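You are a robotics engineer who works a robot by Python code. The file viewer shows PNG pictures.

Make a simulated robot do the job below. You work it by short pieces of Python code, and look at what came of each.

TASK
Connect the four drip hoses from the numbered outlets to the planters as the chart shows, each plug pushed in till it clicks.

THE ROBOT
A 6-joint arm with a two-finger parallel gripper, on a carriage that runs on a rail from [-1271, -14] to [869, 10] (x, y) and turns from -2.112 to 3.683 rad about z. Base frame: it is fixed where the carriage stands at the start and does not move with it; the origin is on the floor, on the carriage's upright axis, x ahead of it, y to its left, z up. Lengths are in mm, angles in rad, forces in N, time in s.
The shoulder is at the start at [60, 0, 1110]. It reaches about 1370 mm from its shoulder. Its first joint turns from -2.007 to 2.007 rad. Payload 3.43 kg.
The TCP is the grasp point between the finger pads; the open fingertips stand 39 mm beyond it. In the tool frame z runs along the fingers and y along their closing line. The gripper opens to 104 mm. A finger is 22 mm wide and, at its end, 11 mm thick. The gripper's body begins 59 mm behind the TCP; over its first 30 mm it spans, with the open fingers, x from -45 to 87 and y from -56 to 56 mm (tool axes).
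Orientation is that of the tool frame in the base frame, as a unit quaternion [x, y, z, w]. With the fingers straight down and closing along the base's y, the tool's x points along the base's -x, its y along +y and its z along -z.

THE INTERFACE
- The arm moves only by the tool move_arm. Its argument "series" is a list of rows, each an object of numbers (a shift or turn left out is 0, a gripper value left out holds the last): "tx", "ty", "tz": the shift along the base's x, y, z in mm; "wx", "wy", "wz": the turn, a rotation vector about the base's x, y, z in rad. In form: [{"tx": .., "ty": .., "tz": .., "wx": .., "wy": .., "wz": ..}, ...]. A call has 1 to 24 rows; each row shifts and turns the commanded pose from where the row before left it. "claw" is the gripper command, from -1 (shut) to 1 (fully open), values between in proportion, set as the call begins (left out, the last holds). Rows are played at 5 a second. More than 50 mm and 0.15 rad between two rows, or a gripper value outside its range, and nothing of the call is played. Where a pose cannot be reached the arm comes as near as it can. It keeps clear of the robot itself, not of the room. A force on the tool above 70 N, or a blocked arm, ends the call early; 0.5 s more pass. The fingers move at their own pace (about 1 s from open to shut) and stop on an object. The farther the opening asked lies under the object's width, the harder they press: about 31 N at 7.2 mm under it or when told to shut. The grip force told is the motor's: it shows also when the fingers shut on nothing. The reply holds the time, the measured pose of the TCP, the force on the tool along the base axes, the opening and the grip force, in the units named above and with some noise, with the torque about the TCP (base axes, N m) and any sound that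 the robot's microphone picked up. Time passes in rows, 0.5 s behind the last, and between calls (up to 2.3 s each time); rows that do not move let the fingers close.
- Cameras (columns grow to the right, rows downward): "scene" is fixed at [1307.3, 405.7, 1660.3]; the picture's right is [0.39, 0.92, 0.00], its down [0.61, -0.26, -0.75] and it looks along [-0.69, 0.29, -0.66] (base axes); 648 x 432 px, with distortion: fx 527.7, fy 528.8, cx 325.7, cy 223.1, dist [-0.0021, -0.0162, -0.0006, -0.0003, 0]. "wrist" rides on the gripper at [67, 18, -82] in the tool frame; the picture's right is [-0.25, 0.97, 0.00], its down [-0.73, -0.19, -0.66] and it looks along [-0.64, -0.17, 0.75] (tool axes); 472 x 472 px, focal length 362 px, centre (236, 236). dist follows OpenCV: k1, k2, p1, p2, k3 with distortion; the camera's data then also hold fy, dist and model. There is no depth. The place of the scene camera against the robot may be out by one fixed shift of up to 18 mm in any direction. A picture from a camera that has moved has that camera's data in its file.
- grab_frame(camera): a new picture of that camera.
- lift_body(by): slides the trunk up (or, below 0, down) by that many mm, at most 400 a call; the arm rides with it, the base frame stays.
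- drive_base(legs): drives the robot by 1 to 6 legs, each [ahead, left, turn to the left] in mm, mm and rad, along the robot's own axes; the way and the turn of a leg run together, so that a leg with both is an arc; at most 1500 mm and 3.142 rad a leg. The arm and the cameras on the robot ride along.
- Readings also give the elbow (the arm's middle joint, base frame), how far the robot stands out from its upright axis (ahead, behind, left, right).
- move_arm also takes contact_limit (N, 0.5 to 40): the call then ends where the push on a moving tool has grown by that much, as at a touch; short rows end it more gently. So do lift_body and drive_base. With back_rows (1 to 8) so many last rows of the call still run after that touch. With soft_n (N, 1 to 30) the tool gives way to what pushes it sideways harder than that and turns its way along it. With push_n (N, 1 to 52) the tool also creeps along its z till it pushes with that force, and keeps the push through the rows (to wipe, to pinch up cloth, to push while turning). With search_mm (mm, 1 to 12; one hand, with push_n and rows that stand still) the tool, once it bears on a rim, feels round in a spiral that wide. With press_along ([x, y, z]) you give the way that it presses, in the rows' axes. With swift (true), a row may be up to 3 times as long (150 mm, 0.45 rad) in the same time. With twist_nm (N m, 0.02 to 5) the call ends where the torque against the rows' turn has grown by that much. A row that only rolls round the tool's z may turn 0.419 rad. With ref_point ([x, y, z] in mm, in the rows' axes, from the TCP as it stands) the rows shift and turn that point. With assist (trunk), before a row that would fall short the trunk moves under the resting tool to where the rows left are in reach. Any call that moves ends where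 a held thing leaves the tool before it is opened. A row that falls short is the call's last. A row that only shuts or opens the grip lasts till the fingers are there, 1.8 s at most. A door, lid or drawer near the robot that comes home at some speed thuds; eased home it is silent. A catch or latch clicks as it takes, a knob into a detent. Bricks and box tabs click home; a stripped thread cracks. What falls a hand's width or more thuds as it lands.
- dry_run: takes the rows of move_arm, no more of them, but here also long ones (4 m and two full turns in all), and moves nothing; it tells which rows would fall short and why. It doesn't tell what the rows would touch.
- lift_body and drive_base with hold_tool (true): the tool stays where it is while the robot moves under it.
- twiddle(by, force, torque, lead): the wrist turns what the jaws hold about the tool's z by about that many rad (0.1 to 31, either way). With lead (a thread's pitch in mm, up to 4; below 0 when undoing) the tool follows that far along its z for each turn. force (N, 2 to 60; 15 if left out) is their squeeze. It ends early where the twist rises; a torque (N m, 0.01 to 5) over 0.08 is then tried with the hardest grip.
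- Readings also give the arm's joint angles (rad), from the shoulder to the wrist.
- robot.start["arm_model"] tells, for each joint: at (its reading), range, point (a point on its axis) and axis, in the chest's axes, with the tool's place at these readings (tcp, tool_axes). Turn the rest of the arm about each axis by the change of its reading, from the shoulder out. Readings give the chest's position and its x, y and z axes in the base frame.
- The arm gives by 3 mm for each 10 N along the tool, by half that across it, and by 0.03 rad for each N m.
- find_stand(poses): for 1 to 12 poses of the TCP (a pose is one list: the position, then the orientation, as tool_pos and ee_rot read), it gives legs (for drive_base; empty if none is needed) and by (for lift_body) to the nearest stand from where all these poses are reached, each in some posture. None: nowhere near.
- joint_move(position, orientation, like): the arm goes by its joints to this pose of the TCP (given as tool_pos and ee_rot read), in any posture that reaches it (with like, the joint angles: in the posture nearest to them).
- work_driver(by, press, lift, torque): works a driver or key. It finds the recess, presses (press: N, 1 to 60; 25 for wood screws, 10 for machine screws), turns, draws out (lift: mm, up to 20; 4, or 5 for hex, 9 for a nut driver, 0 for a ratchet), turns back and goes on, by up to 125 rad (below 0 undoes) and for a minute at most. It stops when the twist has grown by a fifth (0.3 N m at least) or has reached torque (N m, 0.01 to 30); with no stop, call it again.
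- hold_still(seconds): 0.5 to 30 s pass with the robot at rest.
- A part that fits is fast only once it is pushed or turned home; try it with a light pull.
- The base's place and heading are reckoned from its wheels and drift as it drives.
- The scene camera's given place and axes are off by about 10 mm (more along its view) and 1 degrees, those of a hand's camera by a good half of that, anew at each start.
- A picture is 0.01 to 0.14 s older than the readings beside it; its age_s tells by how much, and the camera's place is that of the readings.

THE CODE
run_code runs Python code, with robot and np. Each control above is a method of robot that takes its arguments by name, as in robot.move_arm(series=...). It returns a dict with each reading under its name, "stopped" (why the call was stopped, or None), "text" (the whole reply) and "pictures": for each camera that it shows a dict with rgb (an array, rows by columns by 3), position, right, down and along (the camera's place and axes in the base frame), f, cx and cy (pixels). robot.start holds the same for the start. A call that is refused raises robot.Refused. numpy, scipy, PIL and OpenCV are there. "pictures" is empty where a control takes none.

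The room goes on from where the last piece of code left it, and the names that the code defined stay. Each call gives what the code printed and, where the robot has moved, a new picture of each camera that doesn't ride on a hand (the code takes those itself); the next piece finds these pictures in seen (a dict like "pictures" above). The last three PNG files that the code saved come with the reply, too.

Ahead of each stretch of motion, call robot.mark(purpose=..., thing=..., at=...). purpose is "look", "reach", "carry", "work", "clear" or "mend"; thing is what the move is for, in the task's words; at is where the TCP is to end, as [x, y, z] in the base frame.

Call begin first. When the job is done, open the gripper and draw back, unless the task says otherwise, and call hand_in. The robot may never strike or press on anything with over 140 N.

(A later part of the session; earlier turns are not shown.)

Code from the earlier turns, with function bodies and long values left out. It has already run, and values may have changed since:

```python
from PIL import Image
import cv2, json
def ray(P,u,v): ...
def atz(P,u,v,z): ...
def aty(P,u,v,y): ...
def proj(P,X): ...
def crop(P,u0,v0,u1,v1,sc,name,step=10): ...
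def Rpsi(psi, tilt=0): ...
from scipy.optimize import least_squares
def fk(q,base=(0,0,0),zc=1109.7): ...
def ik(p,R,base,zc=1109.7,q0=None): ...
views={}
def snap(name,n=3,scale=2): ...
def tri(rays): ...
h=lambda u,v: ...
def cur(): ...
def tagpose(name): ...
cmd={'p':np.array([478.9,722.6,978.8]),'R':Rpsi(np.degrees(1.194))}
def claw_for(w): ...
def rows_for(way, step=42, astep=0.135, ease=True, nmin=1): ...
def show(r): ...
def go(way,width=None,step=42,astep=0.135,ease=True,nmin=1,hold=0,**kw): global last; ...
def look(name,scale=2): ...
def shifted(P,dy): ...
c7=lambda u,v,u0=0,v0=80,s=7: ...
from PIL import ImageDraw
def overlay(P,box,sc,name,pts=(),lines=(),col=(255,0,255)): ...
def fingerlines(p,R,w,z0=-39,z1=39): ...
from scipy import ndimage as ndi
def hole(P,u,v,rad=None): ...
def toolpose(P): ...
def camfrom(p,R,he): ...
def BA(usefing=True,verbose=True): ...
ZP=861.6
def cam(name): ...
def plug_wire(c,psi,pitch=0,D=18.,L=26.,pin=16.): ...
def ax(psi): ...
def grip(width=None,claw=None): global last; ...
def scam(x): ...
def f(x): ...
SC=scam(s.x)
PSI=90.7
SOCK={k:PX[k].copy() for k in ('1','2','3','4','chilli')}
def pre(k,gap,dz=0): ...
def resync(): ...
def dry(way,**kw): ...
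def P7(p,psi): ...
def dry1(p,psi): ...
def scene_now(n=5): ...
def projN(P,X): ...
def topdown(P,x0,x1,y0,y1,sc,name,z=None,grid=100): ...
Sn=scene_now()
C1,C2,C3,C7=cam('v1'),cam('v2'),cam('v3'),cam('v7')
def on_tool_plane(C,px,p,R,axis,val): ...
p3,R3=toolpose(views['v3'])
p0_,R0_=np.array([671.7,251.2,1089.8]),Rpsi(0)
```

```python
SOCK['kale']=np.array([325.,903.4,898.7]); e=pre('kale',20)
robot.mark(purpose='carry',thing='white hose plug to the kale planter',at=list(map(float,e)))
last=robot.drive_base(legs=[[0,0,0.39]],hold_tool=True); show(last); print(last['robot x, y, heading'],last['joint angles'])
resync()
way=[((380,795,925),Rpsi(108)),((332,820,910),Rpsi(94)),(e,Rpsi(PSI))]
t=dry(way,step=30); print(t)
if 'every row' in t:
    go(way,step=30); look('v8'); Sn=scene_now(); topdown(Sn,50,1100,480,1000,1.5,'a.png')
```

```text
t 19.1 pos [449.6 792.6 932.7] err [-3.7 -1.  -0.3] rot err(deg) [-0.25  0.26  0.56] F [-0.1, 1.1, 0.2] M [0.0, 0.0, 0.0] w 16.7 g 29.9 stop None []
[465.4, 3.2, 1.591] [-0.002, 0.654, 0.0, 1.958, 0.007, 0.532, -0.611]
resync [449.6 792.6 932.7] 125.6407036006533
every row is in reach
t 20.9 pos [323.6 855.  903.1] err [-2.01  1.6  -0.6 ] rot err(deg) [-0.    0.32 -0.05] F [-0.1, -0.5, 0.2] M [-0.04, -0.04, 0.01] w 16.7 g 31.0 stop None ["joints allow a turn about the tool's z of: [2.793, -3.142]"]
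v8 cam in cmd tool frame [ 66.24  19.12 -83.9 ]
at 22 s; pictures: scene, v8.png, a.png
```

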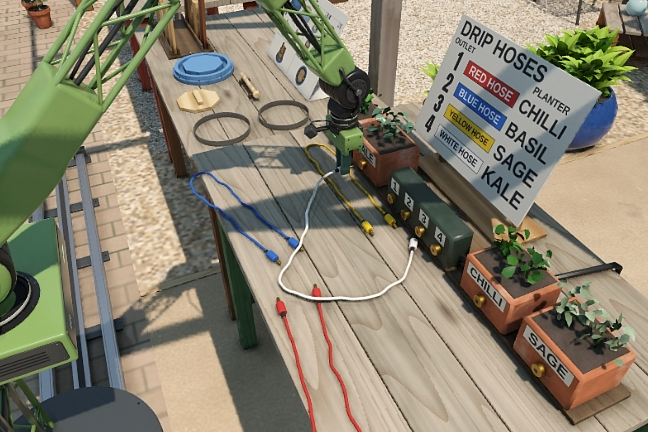

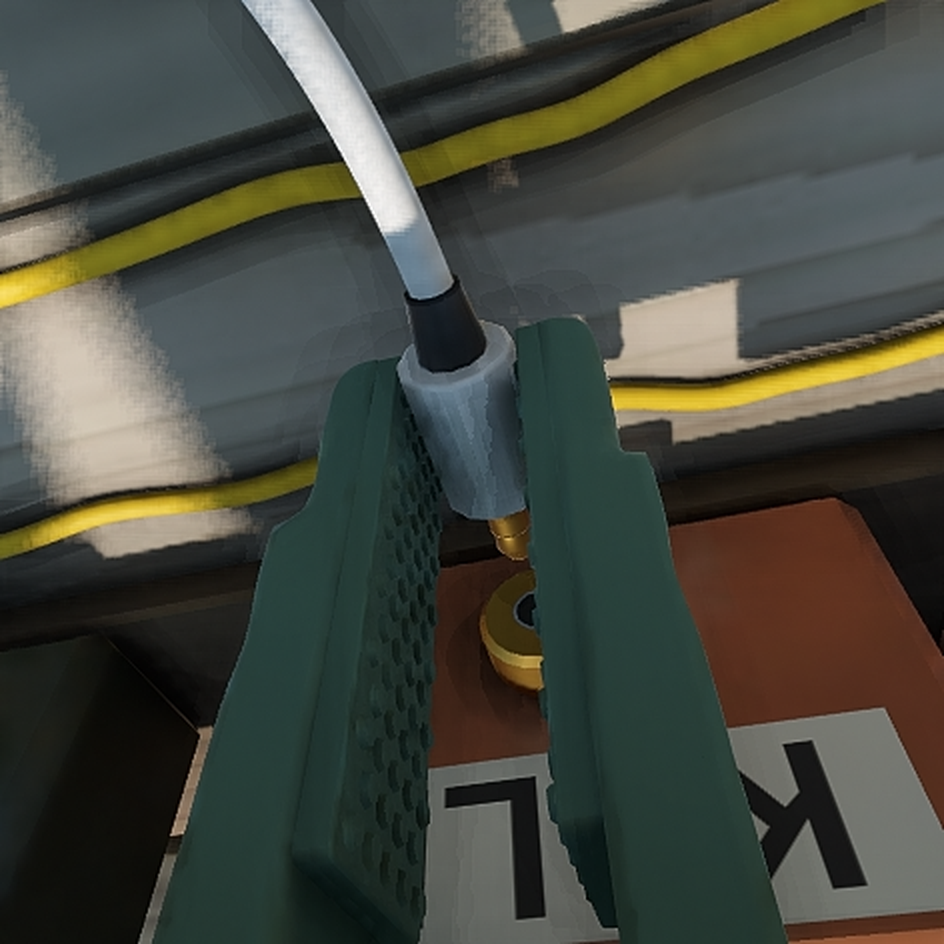

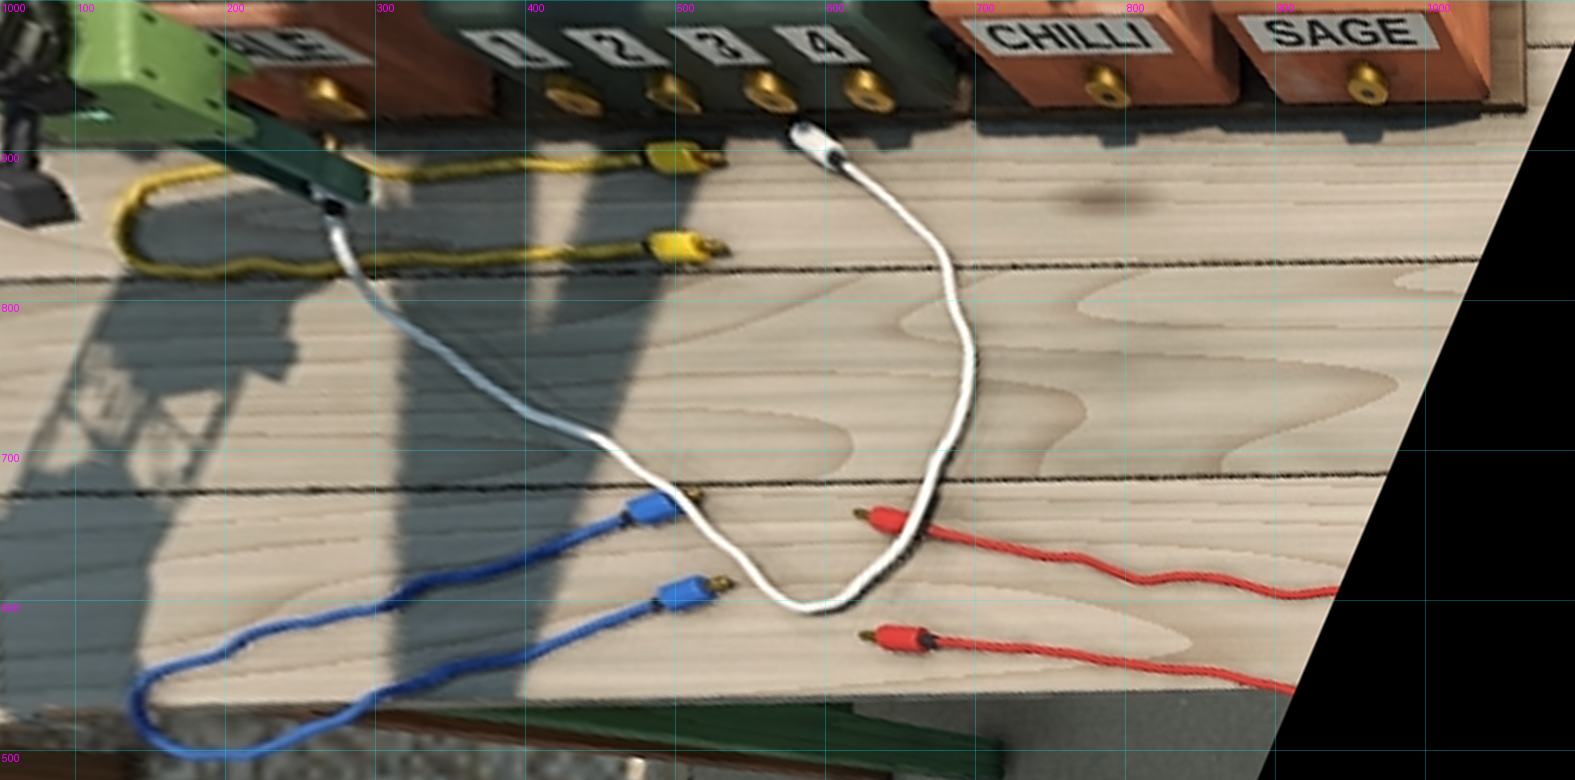

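```python
def ring(c,r,psi=None,n=36):
    psi=PSI if psi is None else psi
    e1=ax(psi+90); e2=np.array([0,0,1.]); pts=[c+r*(np.cos(t)*e1+np.sin(t)*e2) for t in np.linspace(0,2*np.pi,n+1)]
    return list(zip(pts[:-1],pts[1:]))
def sock_wire(c): return ring(c,11)+ring(c,4.2)+ring(c+1.2*ax(PSI),12.3)
def held_wire(name,cT,pitch=0):
    p,R=toolpose(views[name]); f=R.apply([-1,0,0]); 
    return plug_wire(p+R.apply(cT),np.degrees(np.arctan2(f[1],f[0])),np.degrees(np.arcsin(f[2]))+pitch,D=17)
C8=cam('v8'); cT=np.array([-1.,0,5.2])
overlay(C8,(180,130,310,360),5,'a.png',lines=held_wire('v8',cT)+sock_wire(SOCK['kale']))
overlay(C8,(225,245,295,355),10,'b.png')
overlay(cam('v6'),(0,400,110,472),9,'c.png',lines=sock_wire(SOCK['3']))
print(toolpose(views['v8'])[0], toolpose(views['v6'])[0])
```

```text
[323.6  854.55 904.29] [677.28 794.5  866.84]
at 22 s; pictures: a.png, b.png, c.png
```

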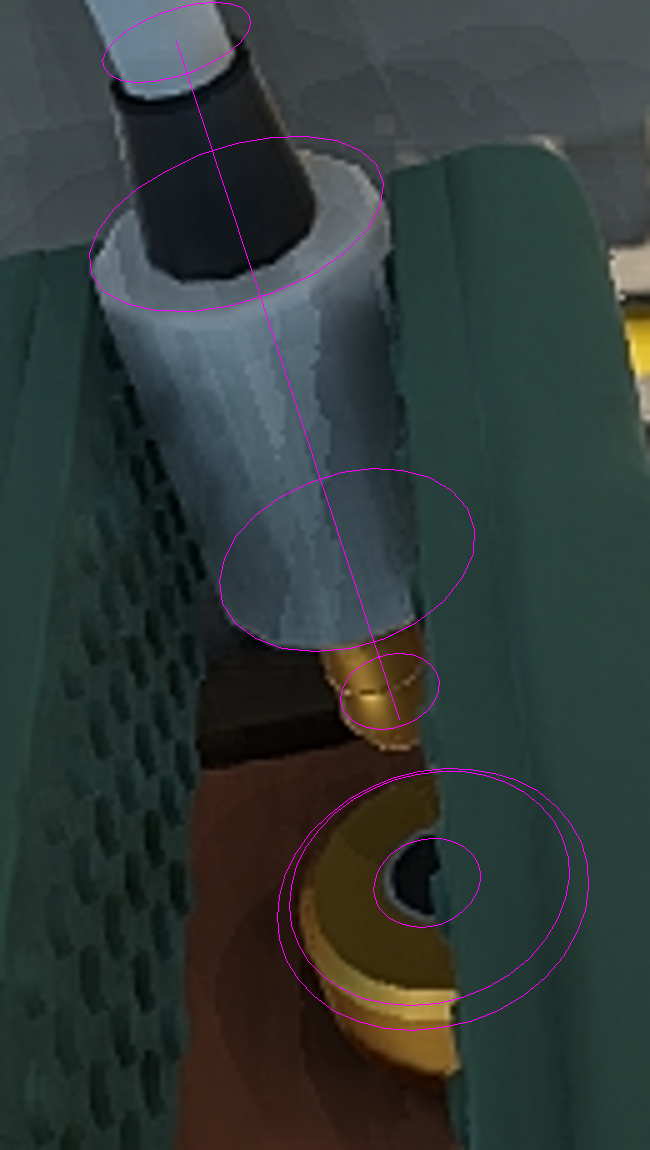

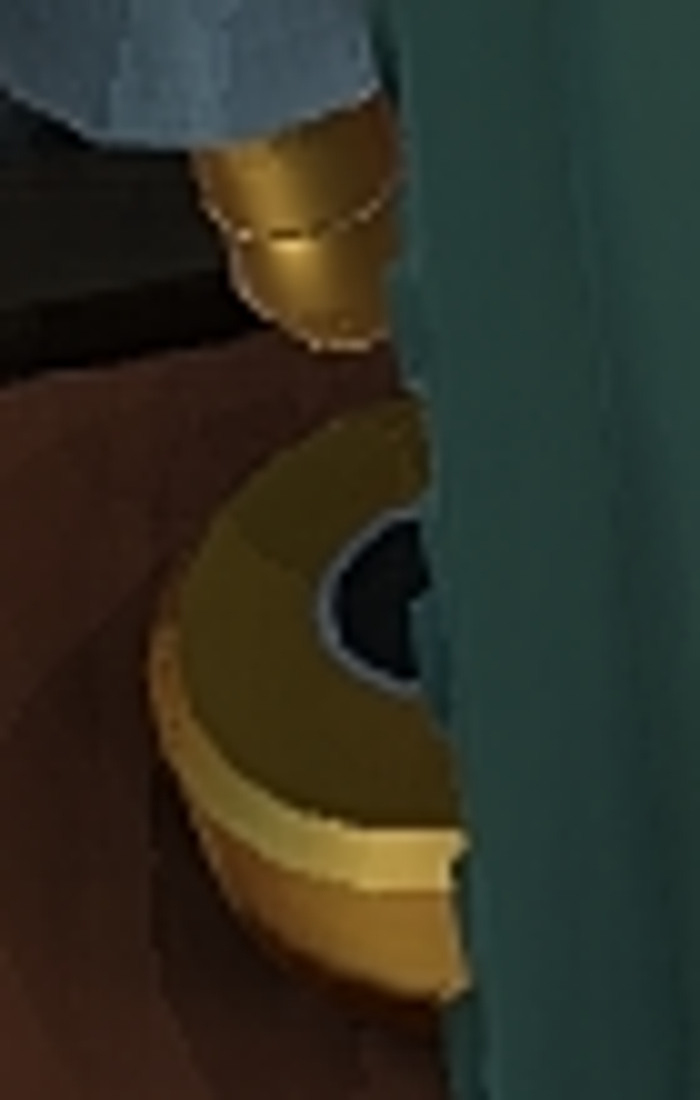

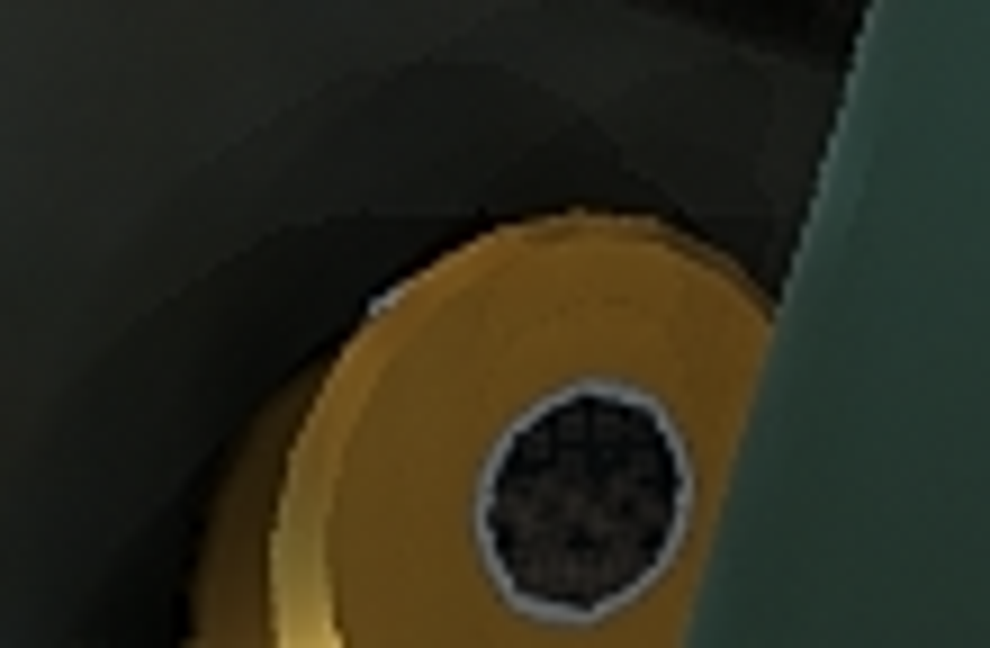

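```python
SOCK['kale']=np.array([324.2,903.4,898.4])
off=toolpose(views['v8'])[0]-cmd['p']; print(off)
cmd['p']=cmd['p']+off   # rebase the commanded pose on the measured one
tipT=np.array([-30.,0,5.2])
e=pre('kale',-17)
robot.mark(purpose='work',thing='white hose plug into the kale planter',at=list(map(float,e)))
go([(pre('kale',8),Rpsi(PSI)),(e,Rpsi(PSI))],step=4,ease=False,contact_limit=10)
print(last['text'])
look('v9');
```

```text
[-2.01  1.14  0.59]
t 24.1 pos [325.2 886.2 902.9] err [ 0.84 -4.2  -0.7 ] rot err(deg) [-0.25  0.73  0.6 ] F [-5.2, 3.5, 0.2] M [0.09, 0.06, 0.17] w 16.7 g 30.9 stop stopped in row 9: the force on the tool changed by as much as was asked; the commanded pose now lies on the row's line, as far along as the tool got ["joints allow a turn about the tool's z of: [2.793, -3.142]", "stopped in row 9: the force on the tool changed by as much as was asked; the commanded pose now lies on the row's line, as far along as the tool got"]
time_s: 24.1
tool_pos: [325.2, 886.2, 902.9]
ee_rot: [0.715, -0.699, -0.003, 0.006]
contact_force: [-5.2, 3.5, 0.2]
moment: [0.09, 0.06, 0.17]
width: 16.7
grip_force: 30.9
joint angles: [-0.148, 0.784, 0.0, 1.714, 0.017, 0.646, 0.131]
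elbow: [378.5, 576.0, 1456.6]
joints allow a turn about the tool's z of: [2.793, -3.142]
trunk travel left (down, up): [-616.0, 374.0]
robot x, y, heading: [465.4, 3.2, 1.591]
stands out: [949.0, 247.0, 1967.0, 635.0]
chest position: [464.7, 5.3, 1000.4]
chest axes: [[-0.0176, 0.9998, -0.0001], [-0.9998, -0.0176, -0.0002], [-0.0002, 0.0001, 1.0]]
stopped in row 9: the force on the tool changed by as much as was asked; the commanded pose now lies on the row's line, as far along as the tool got
v9 cam in cmd tool frame [ 71.02  15.13 -82.7 ]
at 24 s; pictures: scene, v9.png
```

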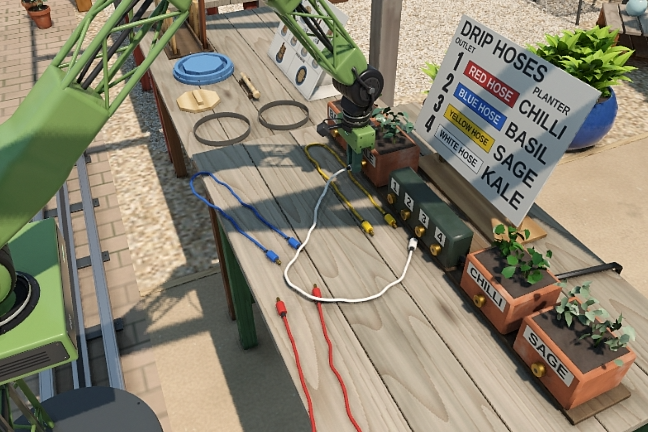

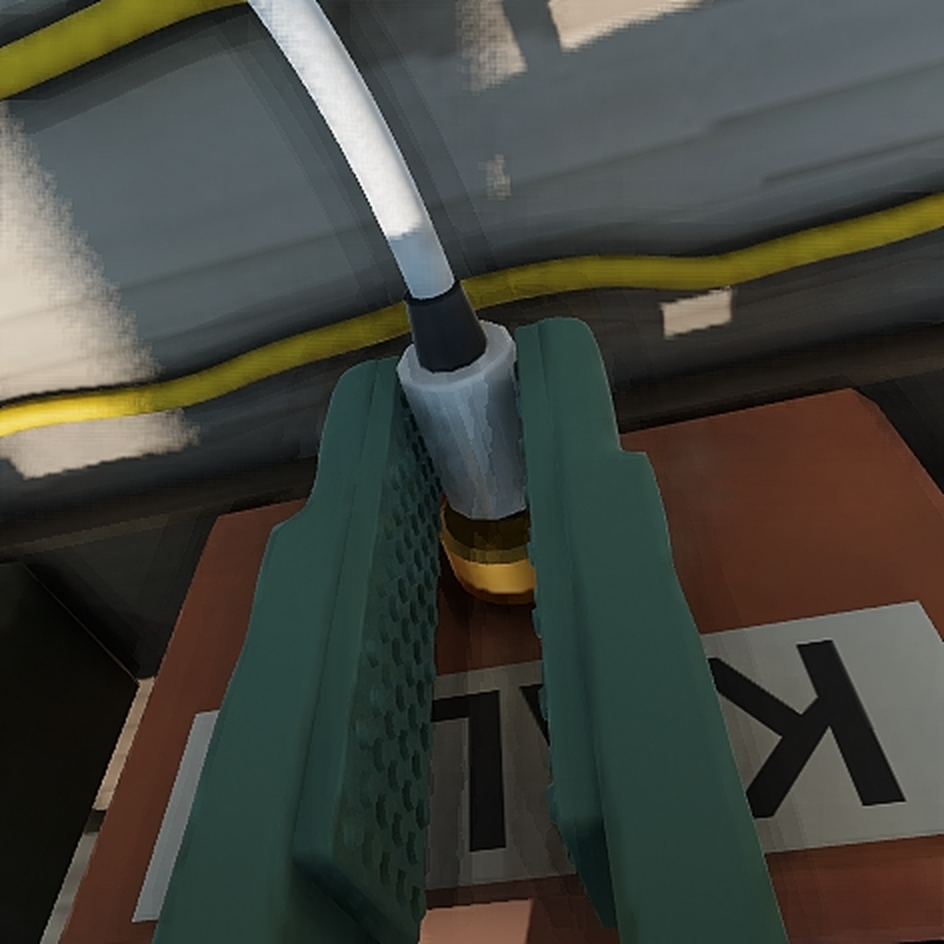

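```python
cmd['p']=np.array([cmd['p'][0],886.0,cmd['p'][2]])
go([(cmd['p']+[-1.2,1.5,0],Rpsi(PSI)),(cmd['p']+[-1.3,8,0],Rpsi(PSI))],step=1.5,ease=False,contact_limit=30,hold=2)
look('v10');
```

```text
t 25.8 pos [323.7 889.6 903.7] err [ 0.64 -4.4   0.1 ] rot err(deg) [1.13 0.66 0.27] F [1.1, -16.3, -4.1] M [1.48, 0.36, 0.25] w 16.7 g 31.2 stop None ['mean force: [-2.04, -15.19, -0.65]', "joints allow a turn about the tool's z of: [2.793, -3.142]", 'heard: snap']
v10 cam in cmd tool frame [ 73.52  15.06 -79.4 ]
at 26 s; pictures: scene, v10.png
```

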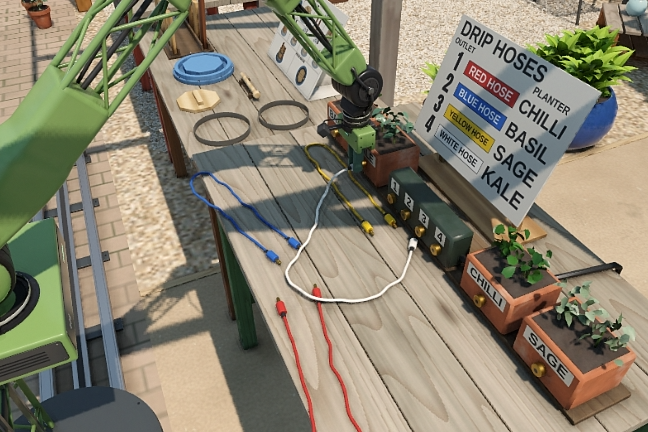

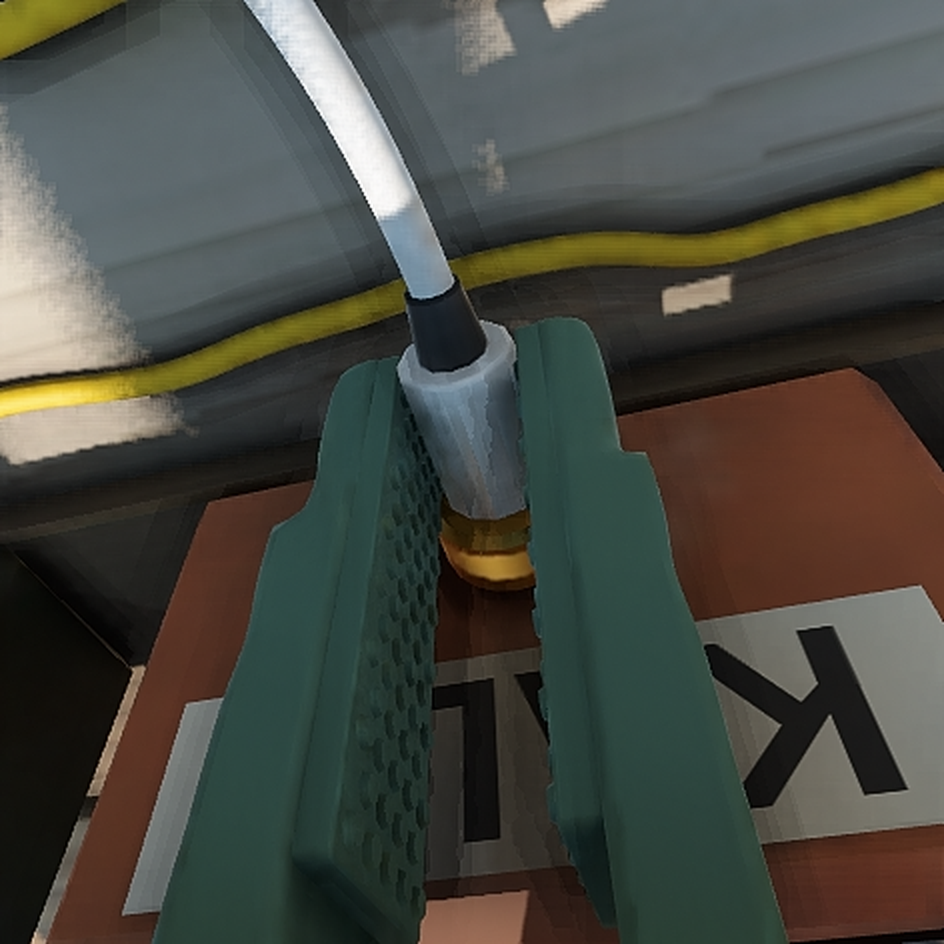

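```python
robot.mark(purpose='work',thing='white hose plug in the kale planter, light pull',at=[323.5,888.,903.6])
go([(cmd['p']+[0,-6.2,0],Rpsi(PSI))],step=3.2,ease=False,hold=3)
Sn=scene_now(); crop(Sn,370,200,470,290,12,'a.png'); topdown(Sn,440,760,760,980,4,'b.png',z=ZP,grid=20)
```

```text
t 26.9 pos [323.9 888.2 902.9] err [ 0.84  0.4  -0.7 ] rot err(deg) [0.73 0.41 0.03] F [-2.3, 3.4, 1.7] M [0.15, 0.01, 0.08] w 16.7 g 30.9 stop None ['mean force: [-2.51, 5.15, 1.32]', "joints allow a turn about the tool's z of: [2.793, -3.142]"]
at 27 s; pictures: scene, a.png, b.png
```

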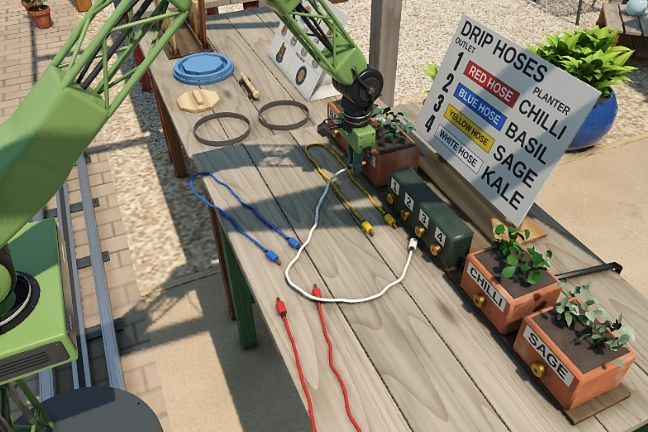

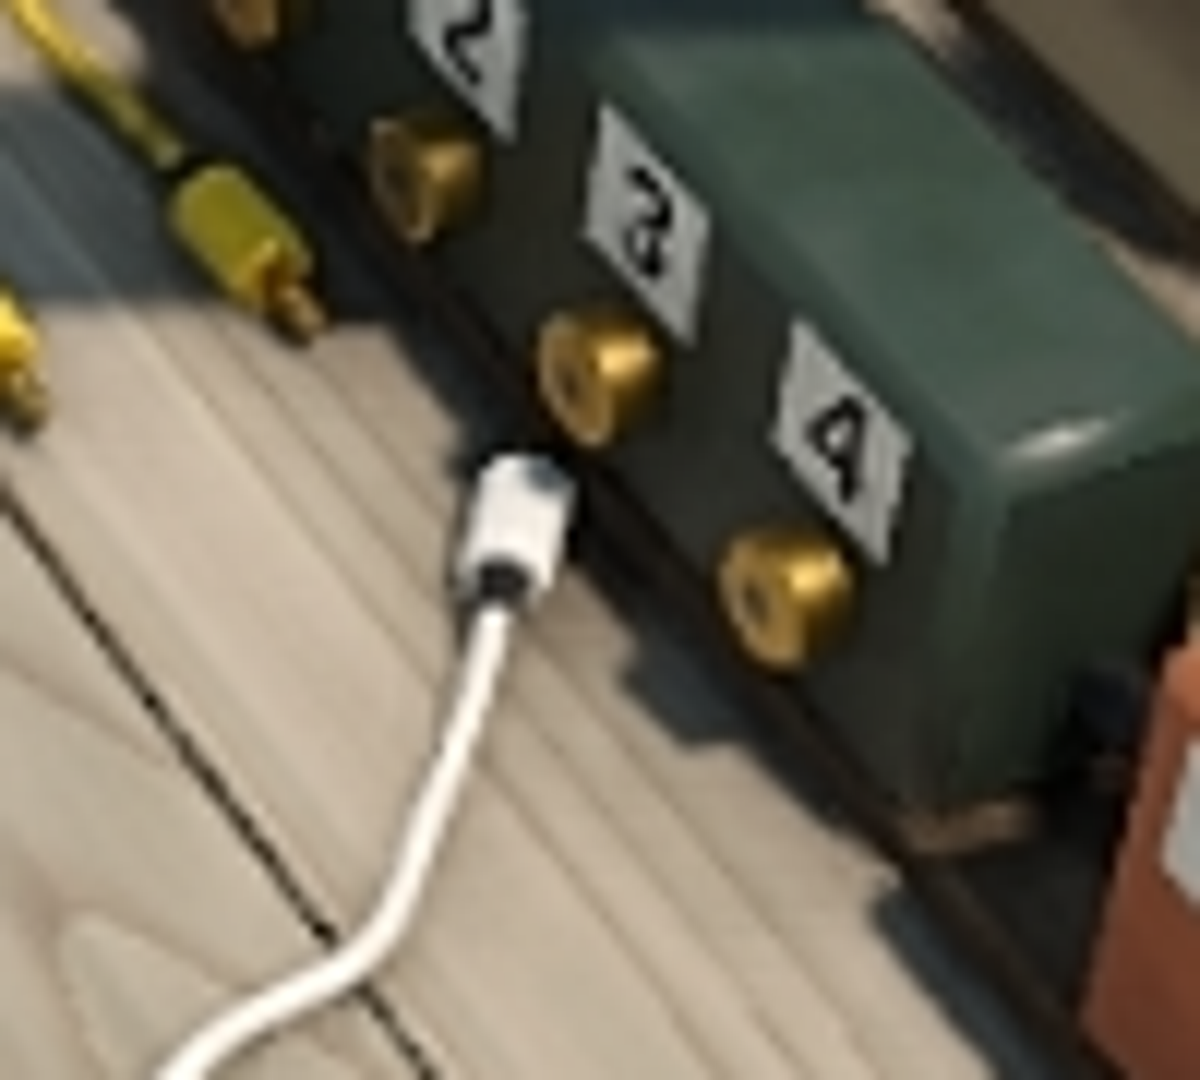

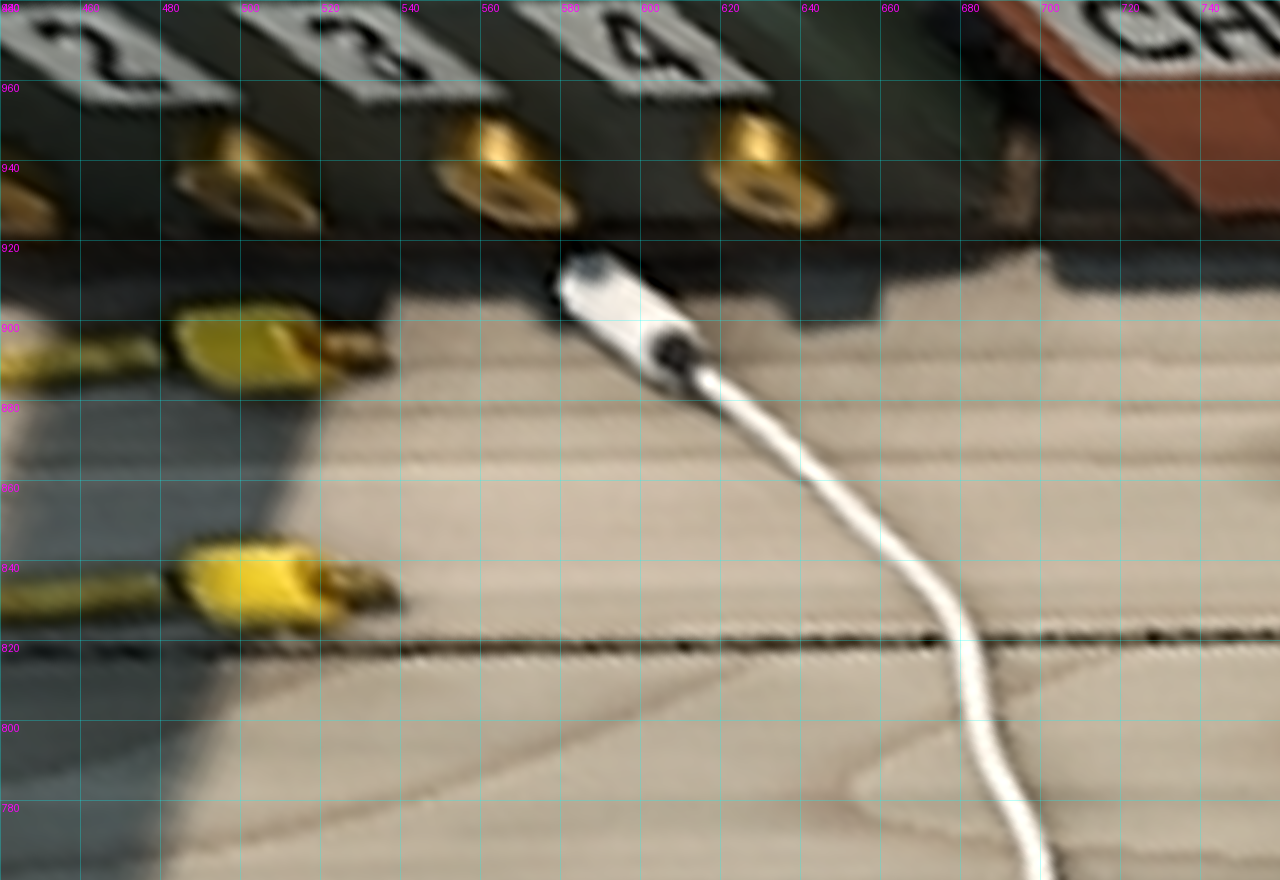

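```python
robot.mark(purpose='clear',thing='white hose plug in the kale planter',at=[323,880,935])
grip(width=34)
p0=cmd['p'].copy()
Sn=scene_now(); topdown(Sn,420,720,530,730,4,'a.png',z=ZP,grid=20)
robot.mark(purpose='reach',thing='blue hose plug',at=[484,657,930])
way=[(p0+[0,-4,32],Rpsi(PSI)),((370,790,965),Rpsi(65)),((455,675,950),Rpsi(25)),((484,657,930),Rpsi(18))]
t=dry(way); print(t)
if 'every row' in t:
    go(way); look('v11')
```

```text
t 27.9 pos [323.8 888.1 902.8] err [ 0.74  0.3  -0.8 ] rot err(deg) [0.73 0.57 0.11] F [-0.8, 0.2, 0.4] M [0.02, 0.02, 0.02] w 34.4 g 0.1 stop None ['mean force: [-0.18, -0.28, 0.25]', "joints allow a turn about the tool's z of: [2.793, -3.142]"]
every row is in reach
t 31.0 pos [486.7 655.6 929.4] err [ 2.7 -1.4 -0.6] rot err(deg) [ 0.38 -0.17 -0.05] F [0.1, 0.4, 0.7] M [0.02, -0.01, 0.01] w 34.4 g 0.1 stop None ["joints allow a turn about the tool's z of: [1.745, -4.189]"]
v11 cam in cmd tool frame [ 66.75  15.91 -80.4 ]
at 31 s; pictures: scene, a.png, v11.png
```

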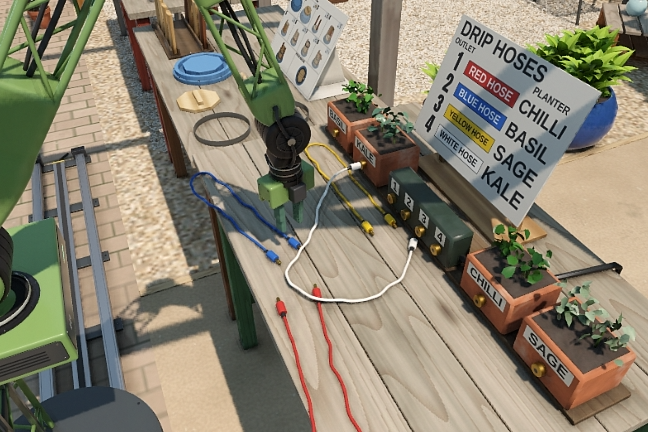

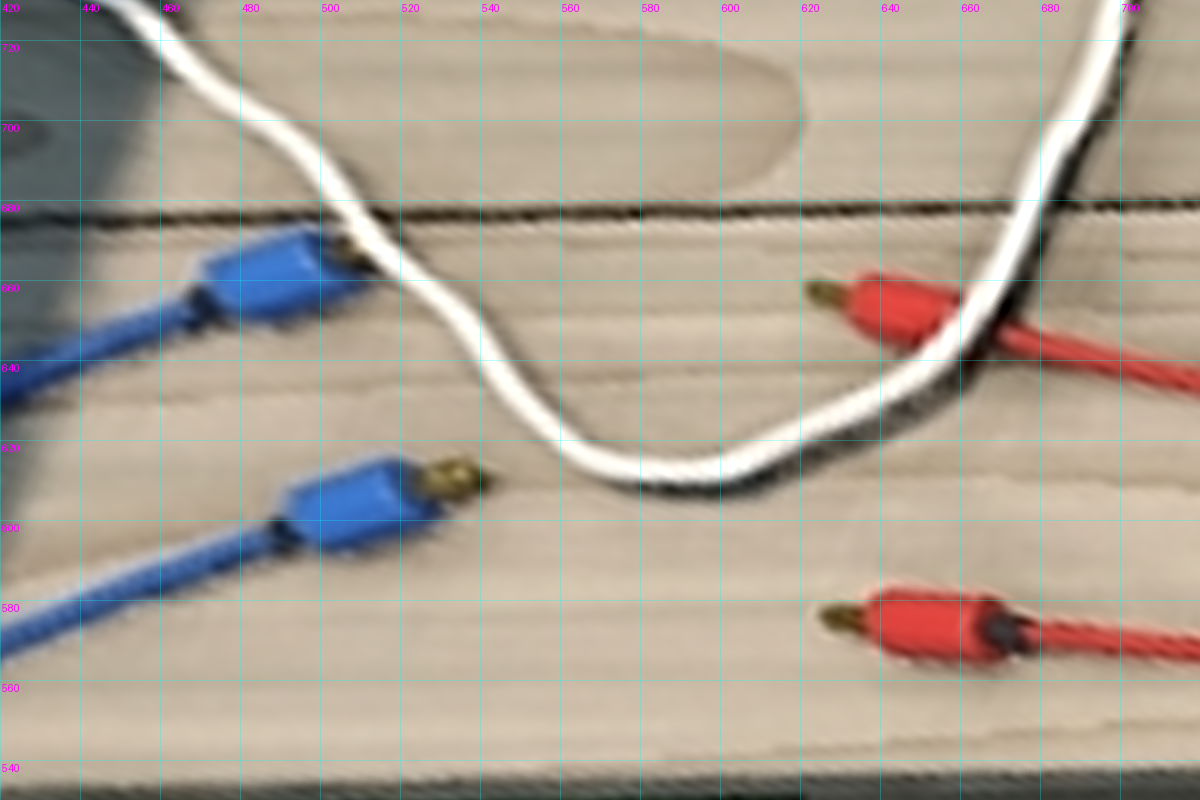

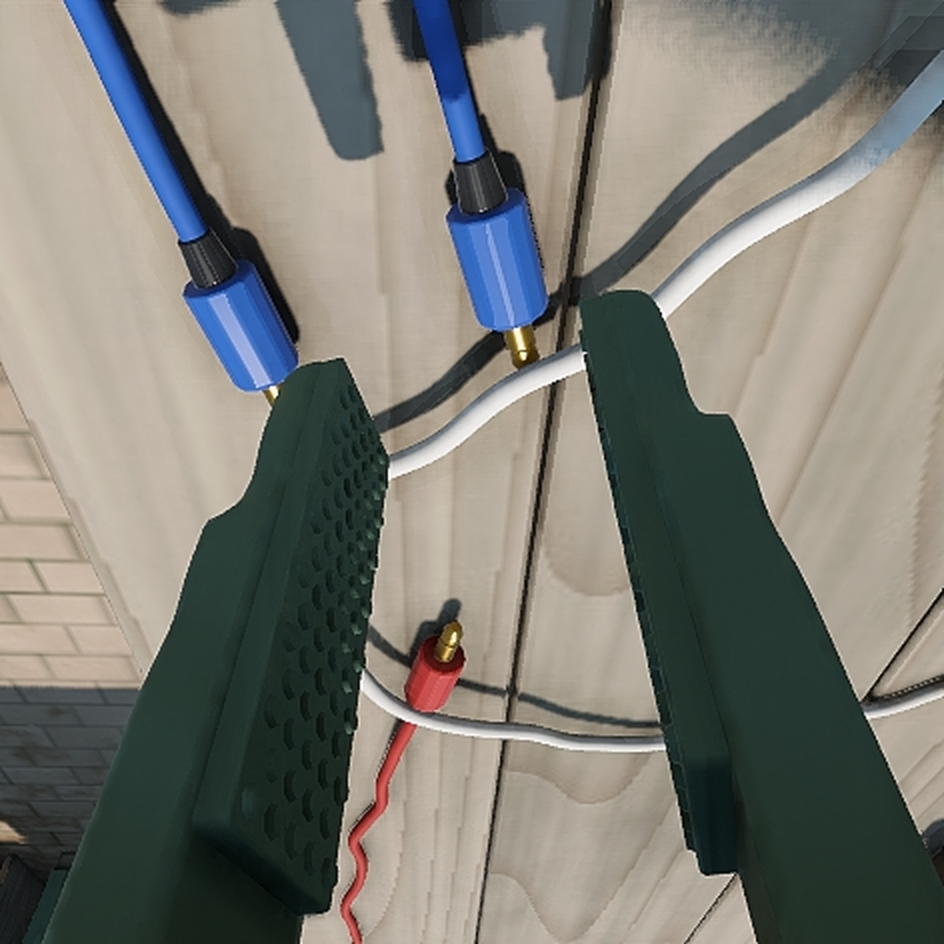

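```python
from scipy.optimize import minimize
def cmask(rgb,col):
    x=rgb.astype(float); r,g,b=x[...,0],x[...,1],x[...,2]
    if col=='blue': return (b>r*1.35+8)&(b>g*1.2)&(b>55)
    if col=='red': return (r>g*1.7+5)&(r>b*1.6)&(r>50)
    if col=='yellow': return (g>b*1.7+8)&(r<g*1.22)&(r>g*.85)&(g>55)
    if col=='white': return (np.minimum(np.minimum(r,g),b)>120)&(b>=r-6)
def hull_mask(C,c,psi,pitch=0,ss=3,D=16.8,L=25.6):
    a=np.array([np.cos(np.radians(psi))*np.cos(np.radians(pitch)),np.sin(np.radians(psi))*np.cos(np.radians(pitch)),np.sin(np.radians(pitch))])
    e1=ax(psi+90); e2=np.cross(a,e1); t=np.linspace(0,2*np.pi,32,endpoint=False)[:,None]
    rg=D/2*(np.cos(t)*e1+np.sin(t)*e2); X=np.r_[c+rg+a*L/2,c+rg-a*L/2]
    u,v=projN(C,X); return cv2.convexHull(np.c_[u,v].astype(np.float32))[:,0]
def fit_plug(C,col,c0,psi0,z=None):
    z=ZP if z is None else z
    M=cmask(C['rgb'],col); H=hull_mask(C,np.array([c0[0],c0[1],z]),psi0)
    u0,v0=np.maximum(H.min(0)-25,0).astype(int); u1,v1=np.minimum(H.max(0)+25,471).astype(int)
    sub=M[v0:v1,u0:u1]; k=max(3,int(np.ptp(H,axis=0).min()*.5))|1
    sub=cv2.morphologyEx(sub.astype(np.uint8),cv2.MORPH_CLOSE,np.ones((3,3)))
    sub=cv2.morphologyEx(sub,cv2.MORPH_OPEN,cv2.getStructuringElement(cv2.MORPH_ELLIPSE,(5,5)))
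    lab,n=ndi.label(sub); dt=ndi.distance_transform_edt(sub); l=lab.flat[dt.argmax()]; sub=(lab==l)
    pts=cv2.convexHull(np.argwhere(sub)[:,::-1].astype(np.float32)); tgt=np.zeros(sub.shape,np.uint8); cv2.fillConvexPoly(tgt,pts.astype(np.int32),1)
    yy,xx=np.mgrid[v0:v1,u0:u1]; 
    def soft(x):
        H=hull_mask(C,np.array([x[0],x[1],z]),x[2]); E=np.roll(H,-1,0)-H; N=np.c_[E[:,1],-E[:,0]]; N/=np.linalg.norm(N,axis=1)[:,None]+1e-9
        if ((H.mean(0)-H)*N).sum(1).mean()>0: N=-N
        d=((xx[...,None]-H[:,0])*N[:,0]+(yy[...,None]-H[:,1])*N[:,1]).max(-1); return np.clip(.5-d/1.5,0,1)
    cy,cx=ndi.center_of_mass(tgt); c=atz(C,u0+cx,v0+cy,z)
    s=least_squares(lambda x:(soft(x)-tgt).ravel(),[c[0],c[1],psi0],diff_step=None,x_scale=[1,1,5],jac='3-point')
    s=minimize(lambda x:((soft(x)-tgt)**2).sum(),s.x,method='Nelder-Mead',options=dict(initial_simplex=s.x+np.r_[np.zeros((1,3)),np.diag([1,1,4.])],xatol=.05,fatol=.1))
    return np.array([s.x[0],s.x[1],z]),s.x[2],s.fun/tgt.sum()
def showfit(C,c,psi,name,pitch=0,sc=7):
    u,v=proj(C,c); box=(int(max(0,u-70)),int(max(0,v-80)),int(min(472,u+70)),int(min(472,v+70))); overlay(C,box,sc,name,lines=plug_wire(c,psi,pitch,D=17))
C=cam('v11')
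b2=fit_plug(C,'blue',(487,657),18); b1=fit_plug(C,'blue',(508,602),17); print(b2,b1)
showfit(C,b2[0],b2[1],'a.png'); showfit(C,b1[0],b1[1],'b.png')
```

```text
(array([490.45, 662.19, 861.6 ]), np.float64(18.391034769961134), np.float64(0.05245808127911281)) (array([509.78, 604.12, 861.6 ]), np.float64(17.882785084666388), np.float64(0.06505059861290884))
at 31 s; pictures: a.png, b.png
```

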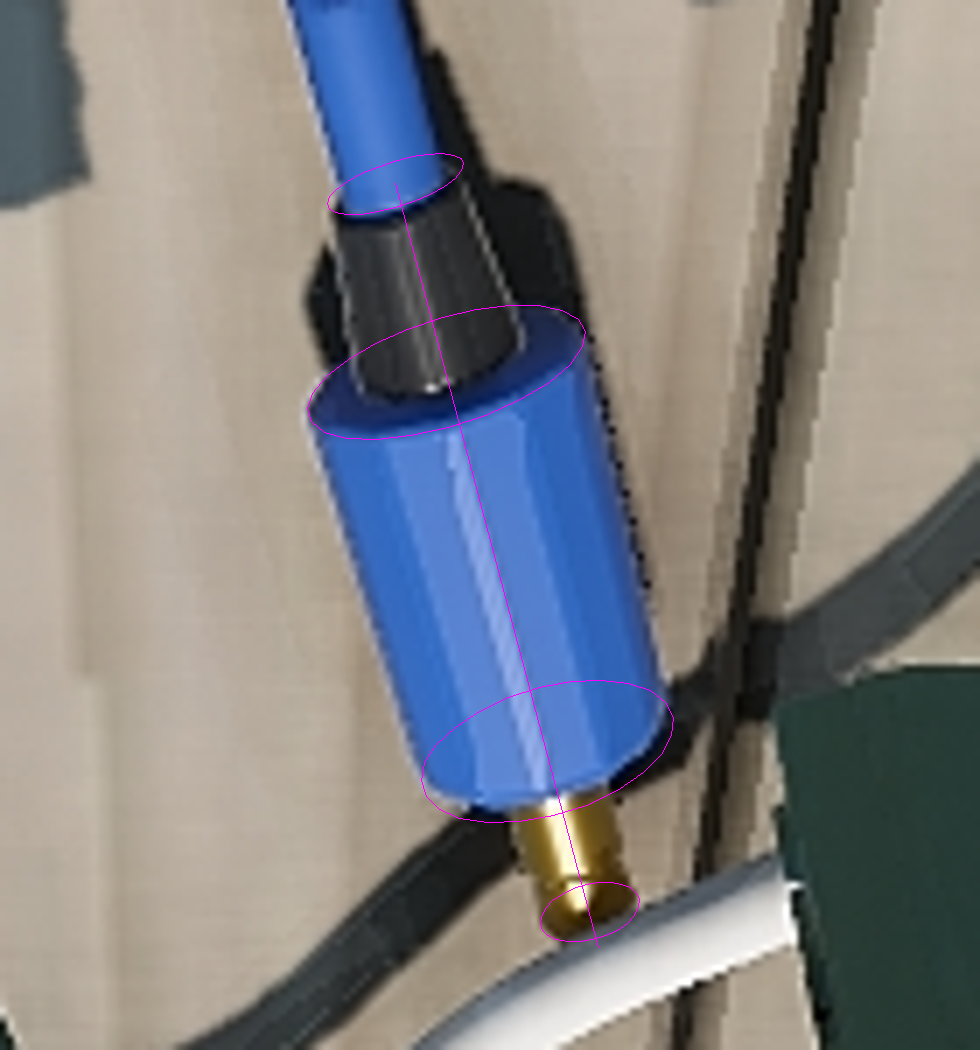

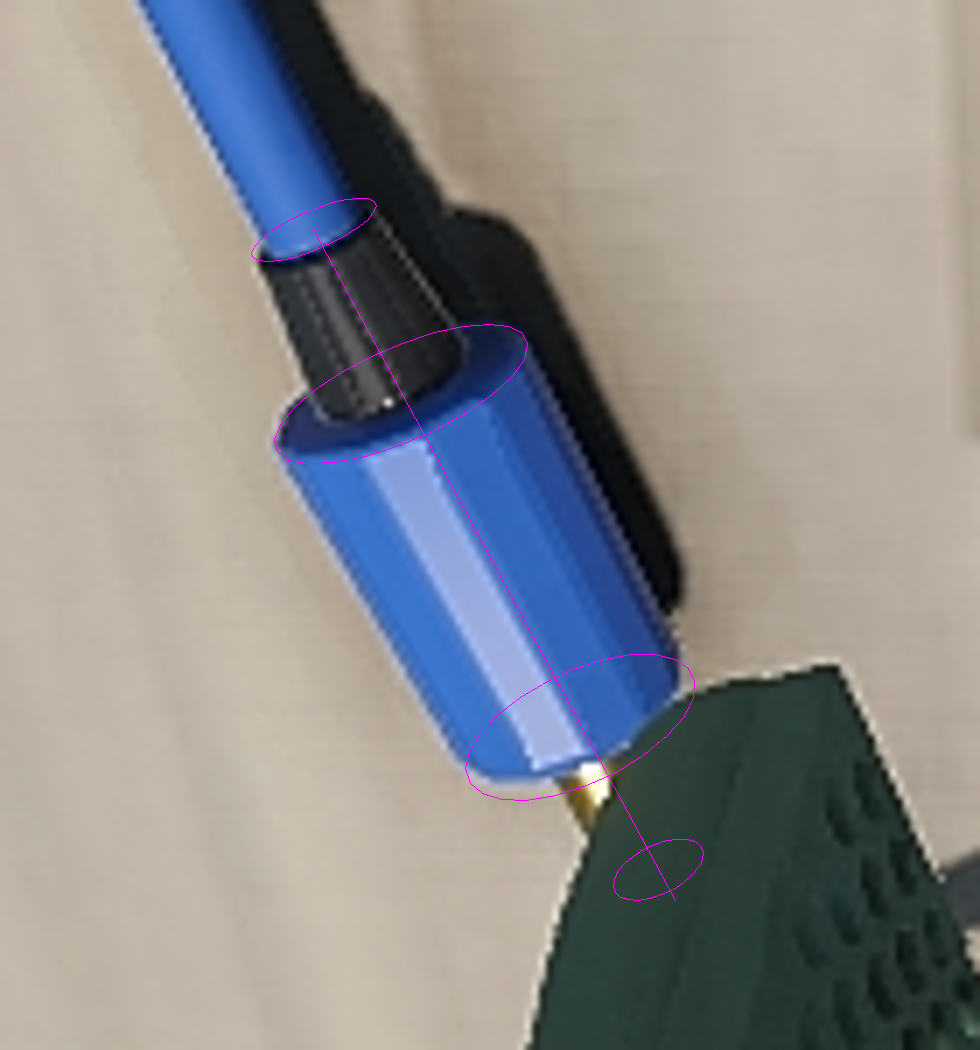

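```python
def rebase(name):
    off=toolpose(views[name])[0]-cmd['p']; cmd['p']=cmd['p']+off; print('rebase',off)
ZG=866.3
def descend(c,psi,back=1.6,width=32,zg=None):
    zg=ZG if zg is None else zg
    t=np.array([c[0],c[1],zg])-back*ax(psi)
    go([(t+[0,0,26],Rpsi(psi)),(t+[0,0,5],Rpsi(psi)),(t,Rpsi(psi))],width=width,step=14)
rebase('v11')
robot.mark(purpose='reach',thing='blue hose plug',at=[489,661.7,866.3])
descend(b2[0],b2[1])
if abs(last['contact_force'][2])<6:
    grip(claw=-1)
look('v12');
```

```text
rebase [ 1.79 -1.19 -1.03]
t 32.5 pos [487.5 661.8 867.4] err [-1.43  0.12  1.1 ] rot err(deg) [0.11 0.02 0.02] F [3.4, 0.4, 4.0] M [-0.09, -0.07, 0.09] w 32.6 g 0.1 stop None ["joints allow a turn about the tool's z of: [1.745, -4.189]"]
t 33.2 pos [487.1 662.1 865. ] err [-1.83  0.42 -1.3 ] rot err(deg) [0.   0.   0.02] F [1.1, -0.1, -0.9] M [0.01, -0.02, 0.01] w 16.8 g 31.1 stop None ['mean force: [0.57, -0.15, 1.07]', "joints allow a turn about the tool's z of: [1.745, -4.189]"]
v12 cam in cmd tool frame [ 67.71  18.63 -80.4 ]
at 33 s; pictures: scene, v12.png
```

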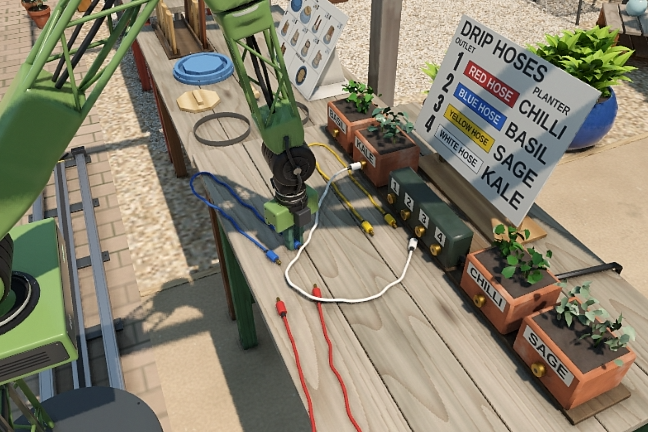

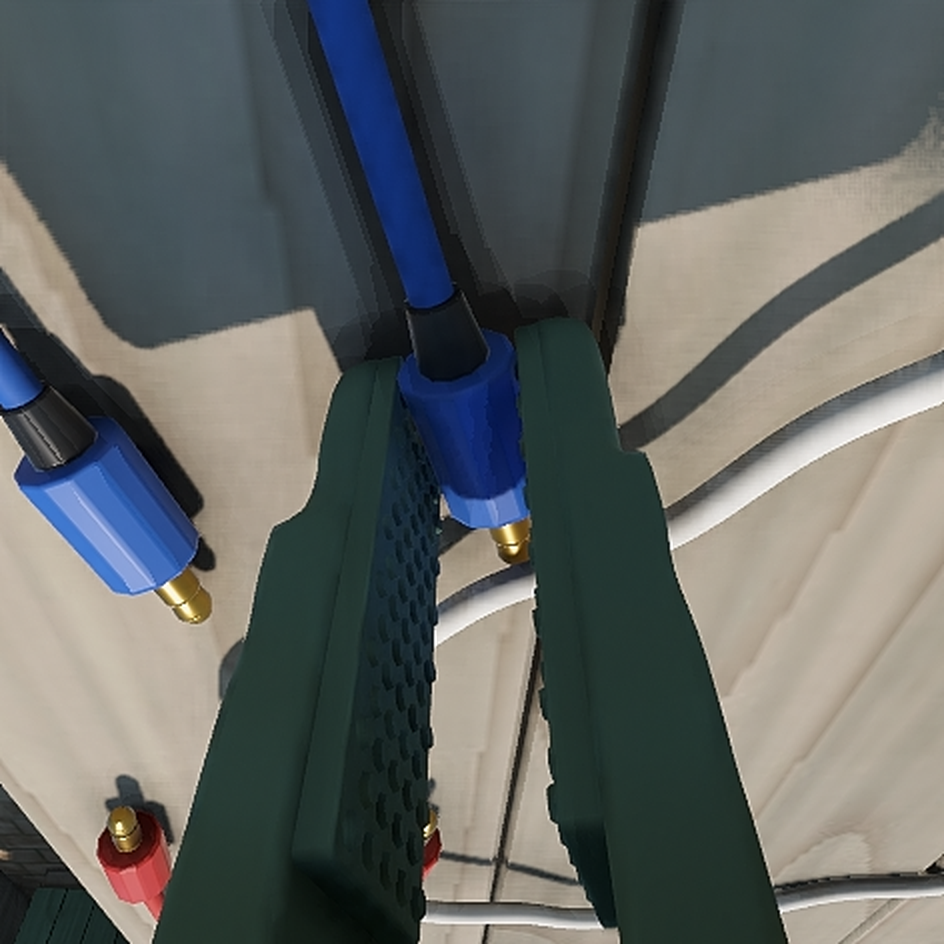

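```python
SOCK['basil']=np.array([160.5,901.4,898.5]); tipT=np.array([-30.7,0,3.8]); e=pre('basil',17)
robot.mark(purpose='carry',thing='blue hose plug to the basil planter',at=list(map(float,e)))
p0=cmd['p'].copy()
way=[(p0+[-7,0,36],Rpsi(19)),((432,745,942),Rpsi(38)),((335,820,948),Rpsi(60)),((215,848,922),Rpsi(82)),(e,Rpsi(PSI))]
t=dry(way,step=34); print(t)
if 'every row' in t:
    go(way,step=34,hold=1); look('v13'); Sn=scene_now(); topdown(Sn,0,1100,430,1000,1.4,'a.png')
    C=cam('v13'); overlay(C,(180,130,310,360),5,'b.png',lines=held_wire('v13',tipT+[29,0,0])+sock_wire(SOCK['basil']))
```

```text
every row is in reach
t 36.8 pos [160.4 855.3 903.9] err [-0.68  1.6   1.6 ] rot err(deg) [0.08 0.41 0.11] F [0.0, -0.2, -0.7] M [0.0, 0.0, -0.01] w 16.8 g 31.2 stop None ["joints allow a turn about the tool's z of: [2.618, -3.316]"]
v13 cam in cmd tool frame [ 66.3   17.29 -82.8 ]
at 37 s; pictures: scene, v13.png, a.png, b.png
```

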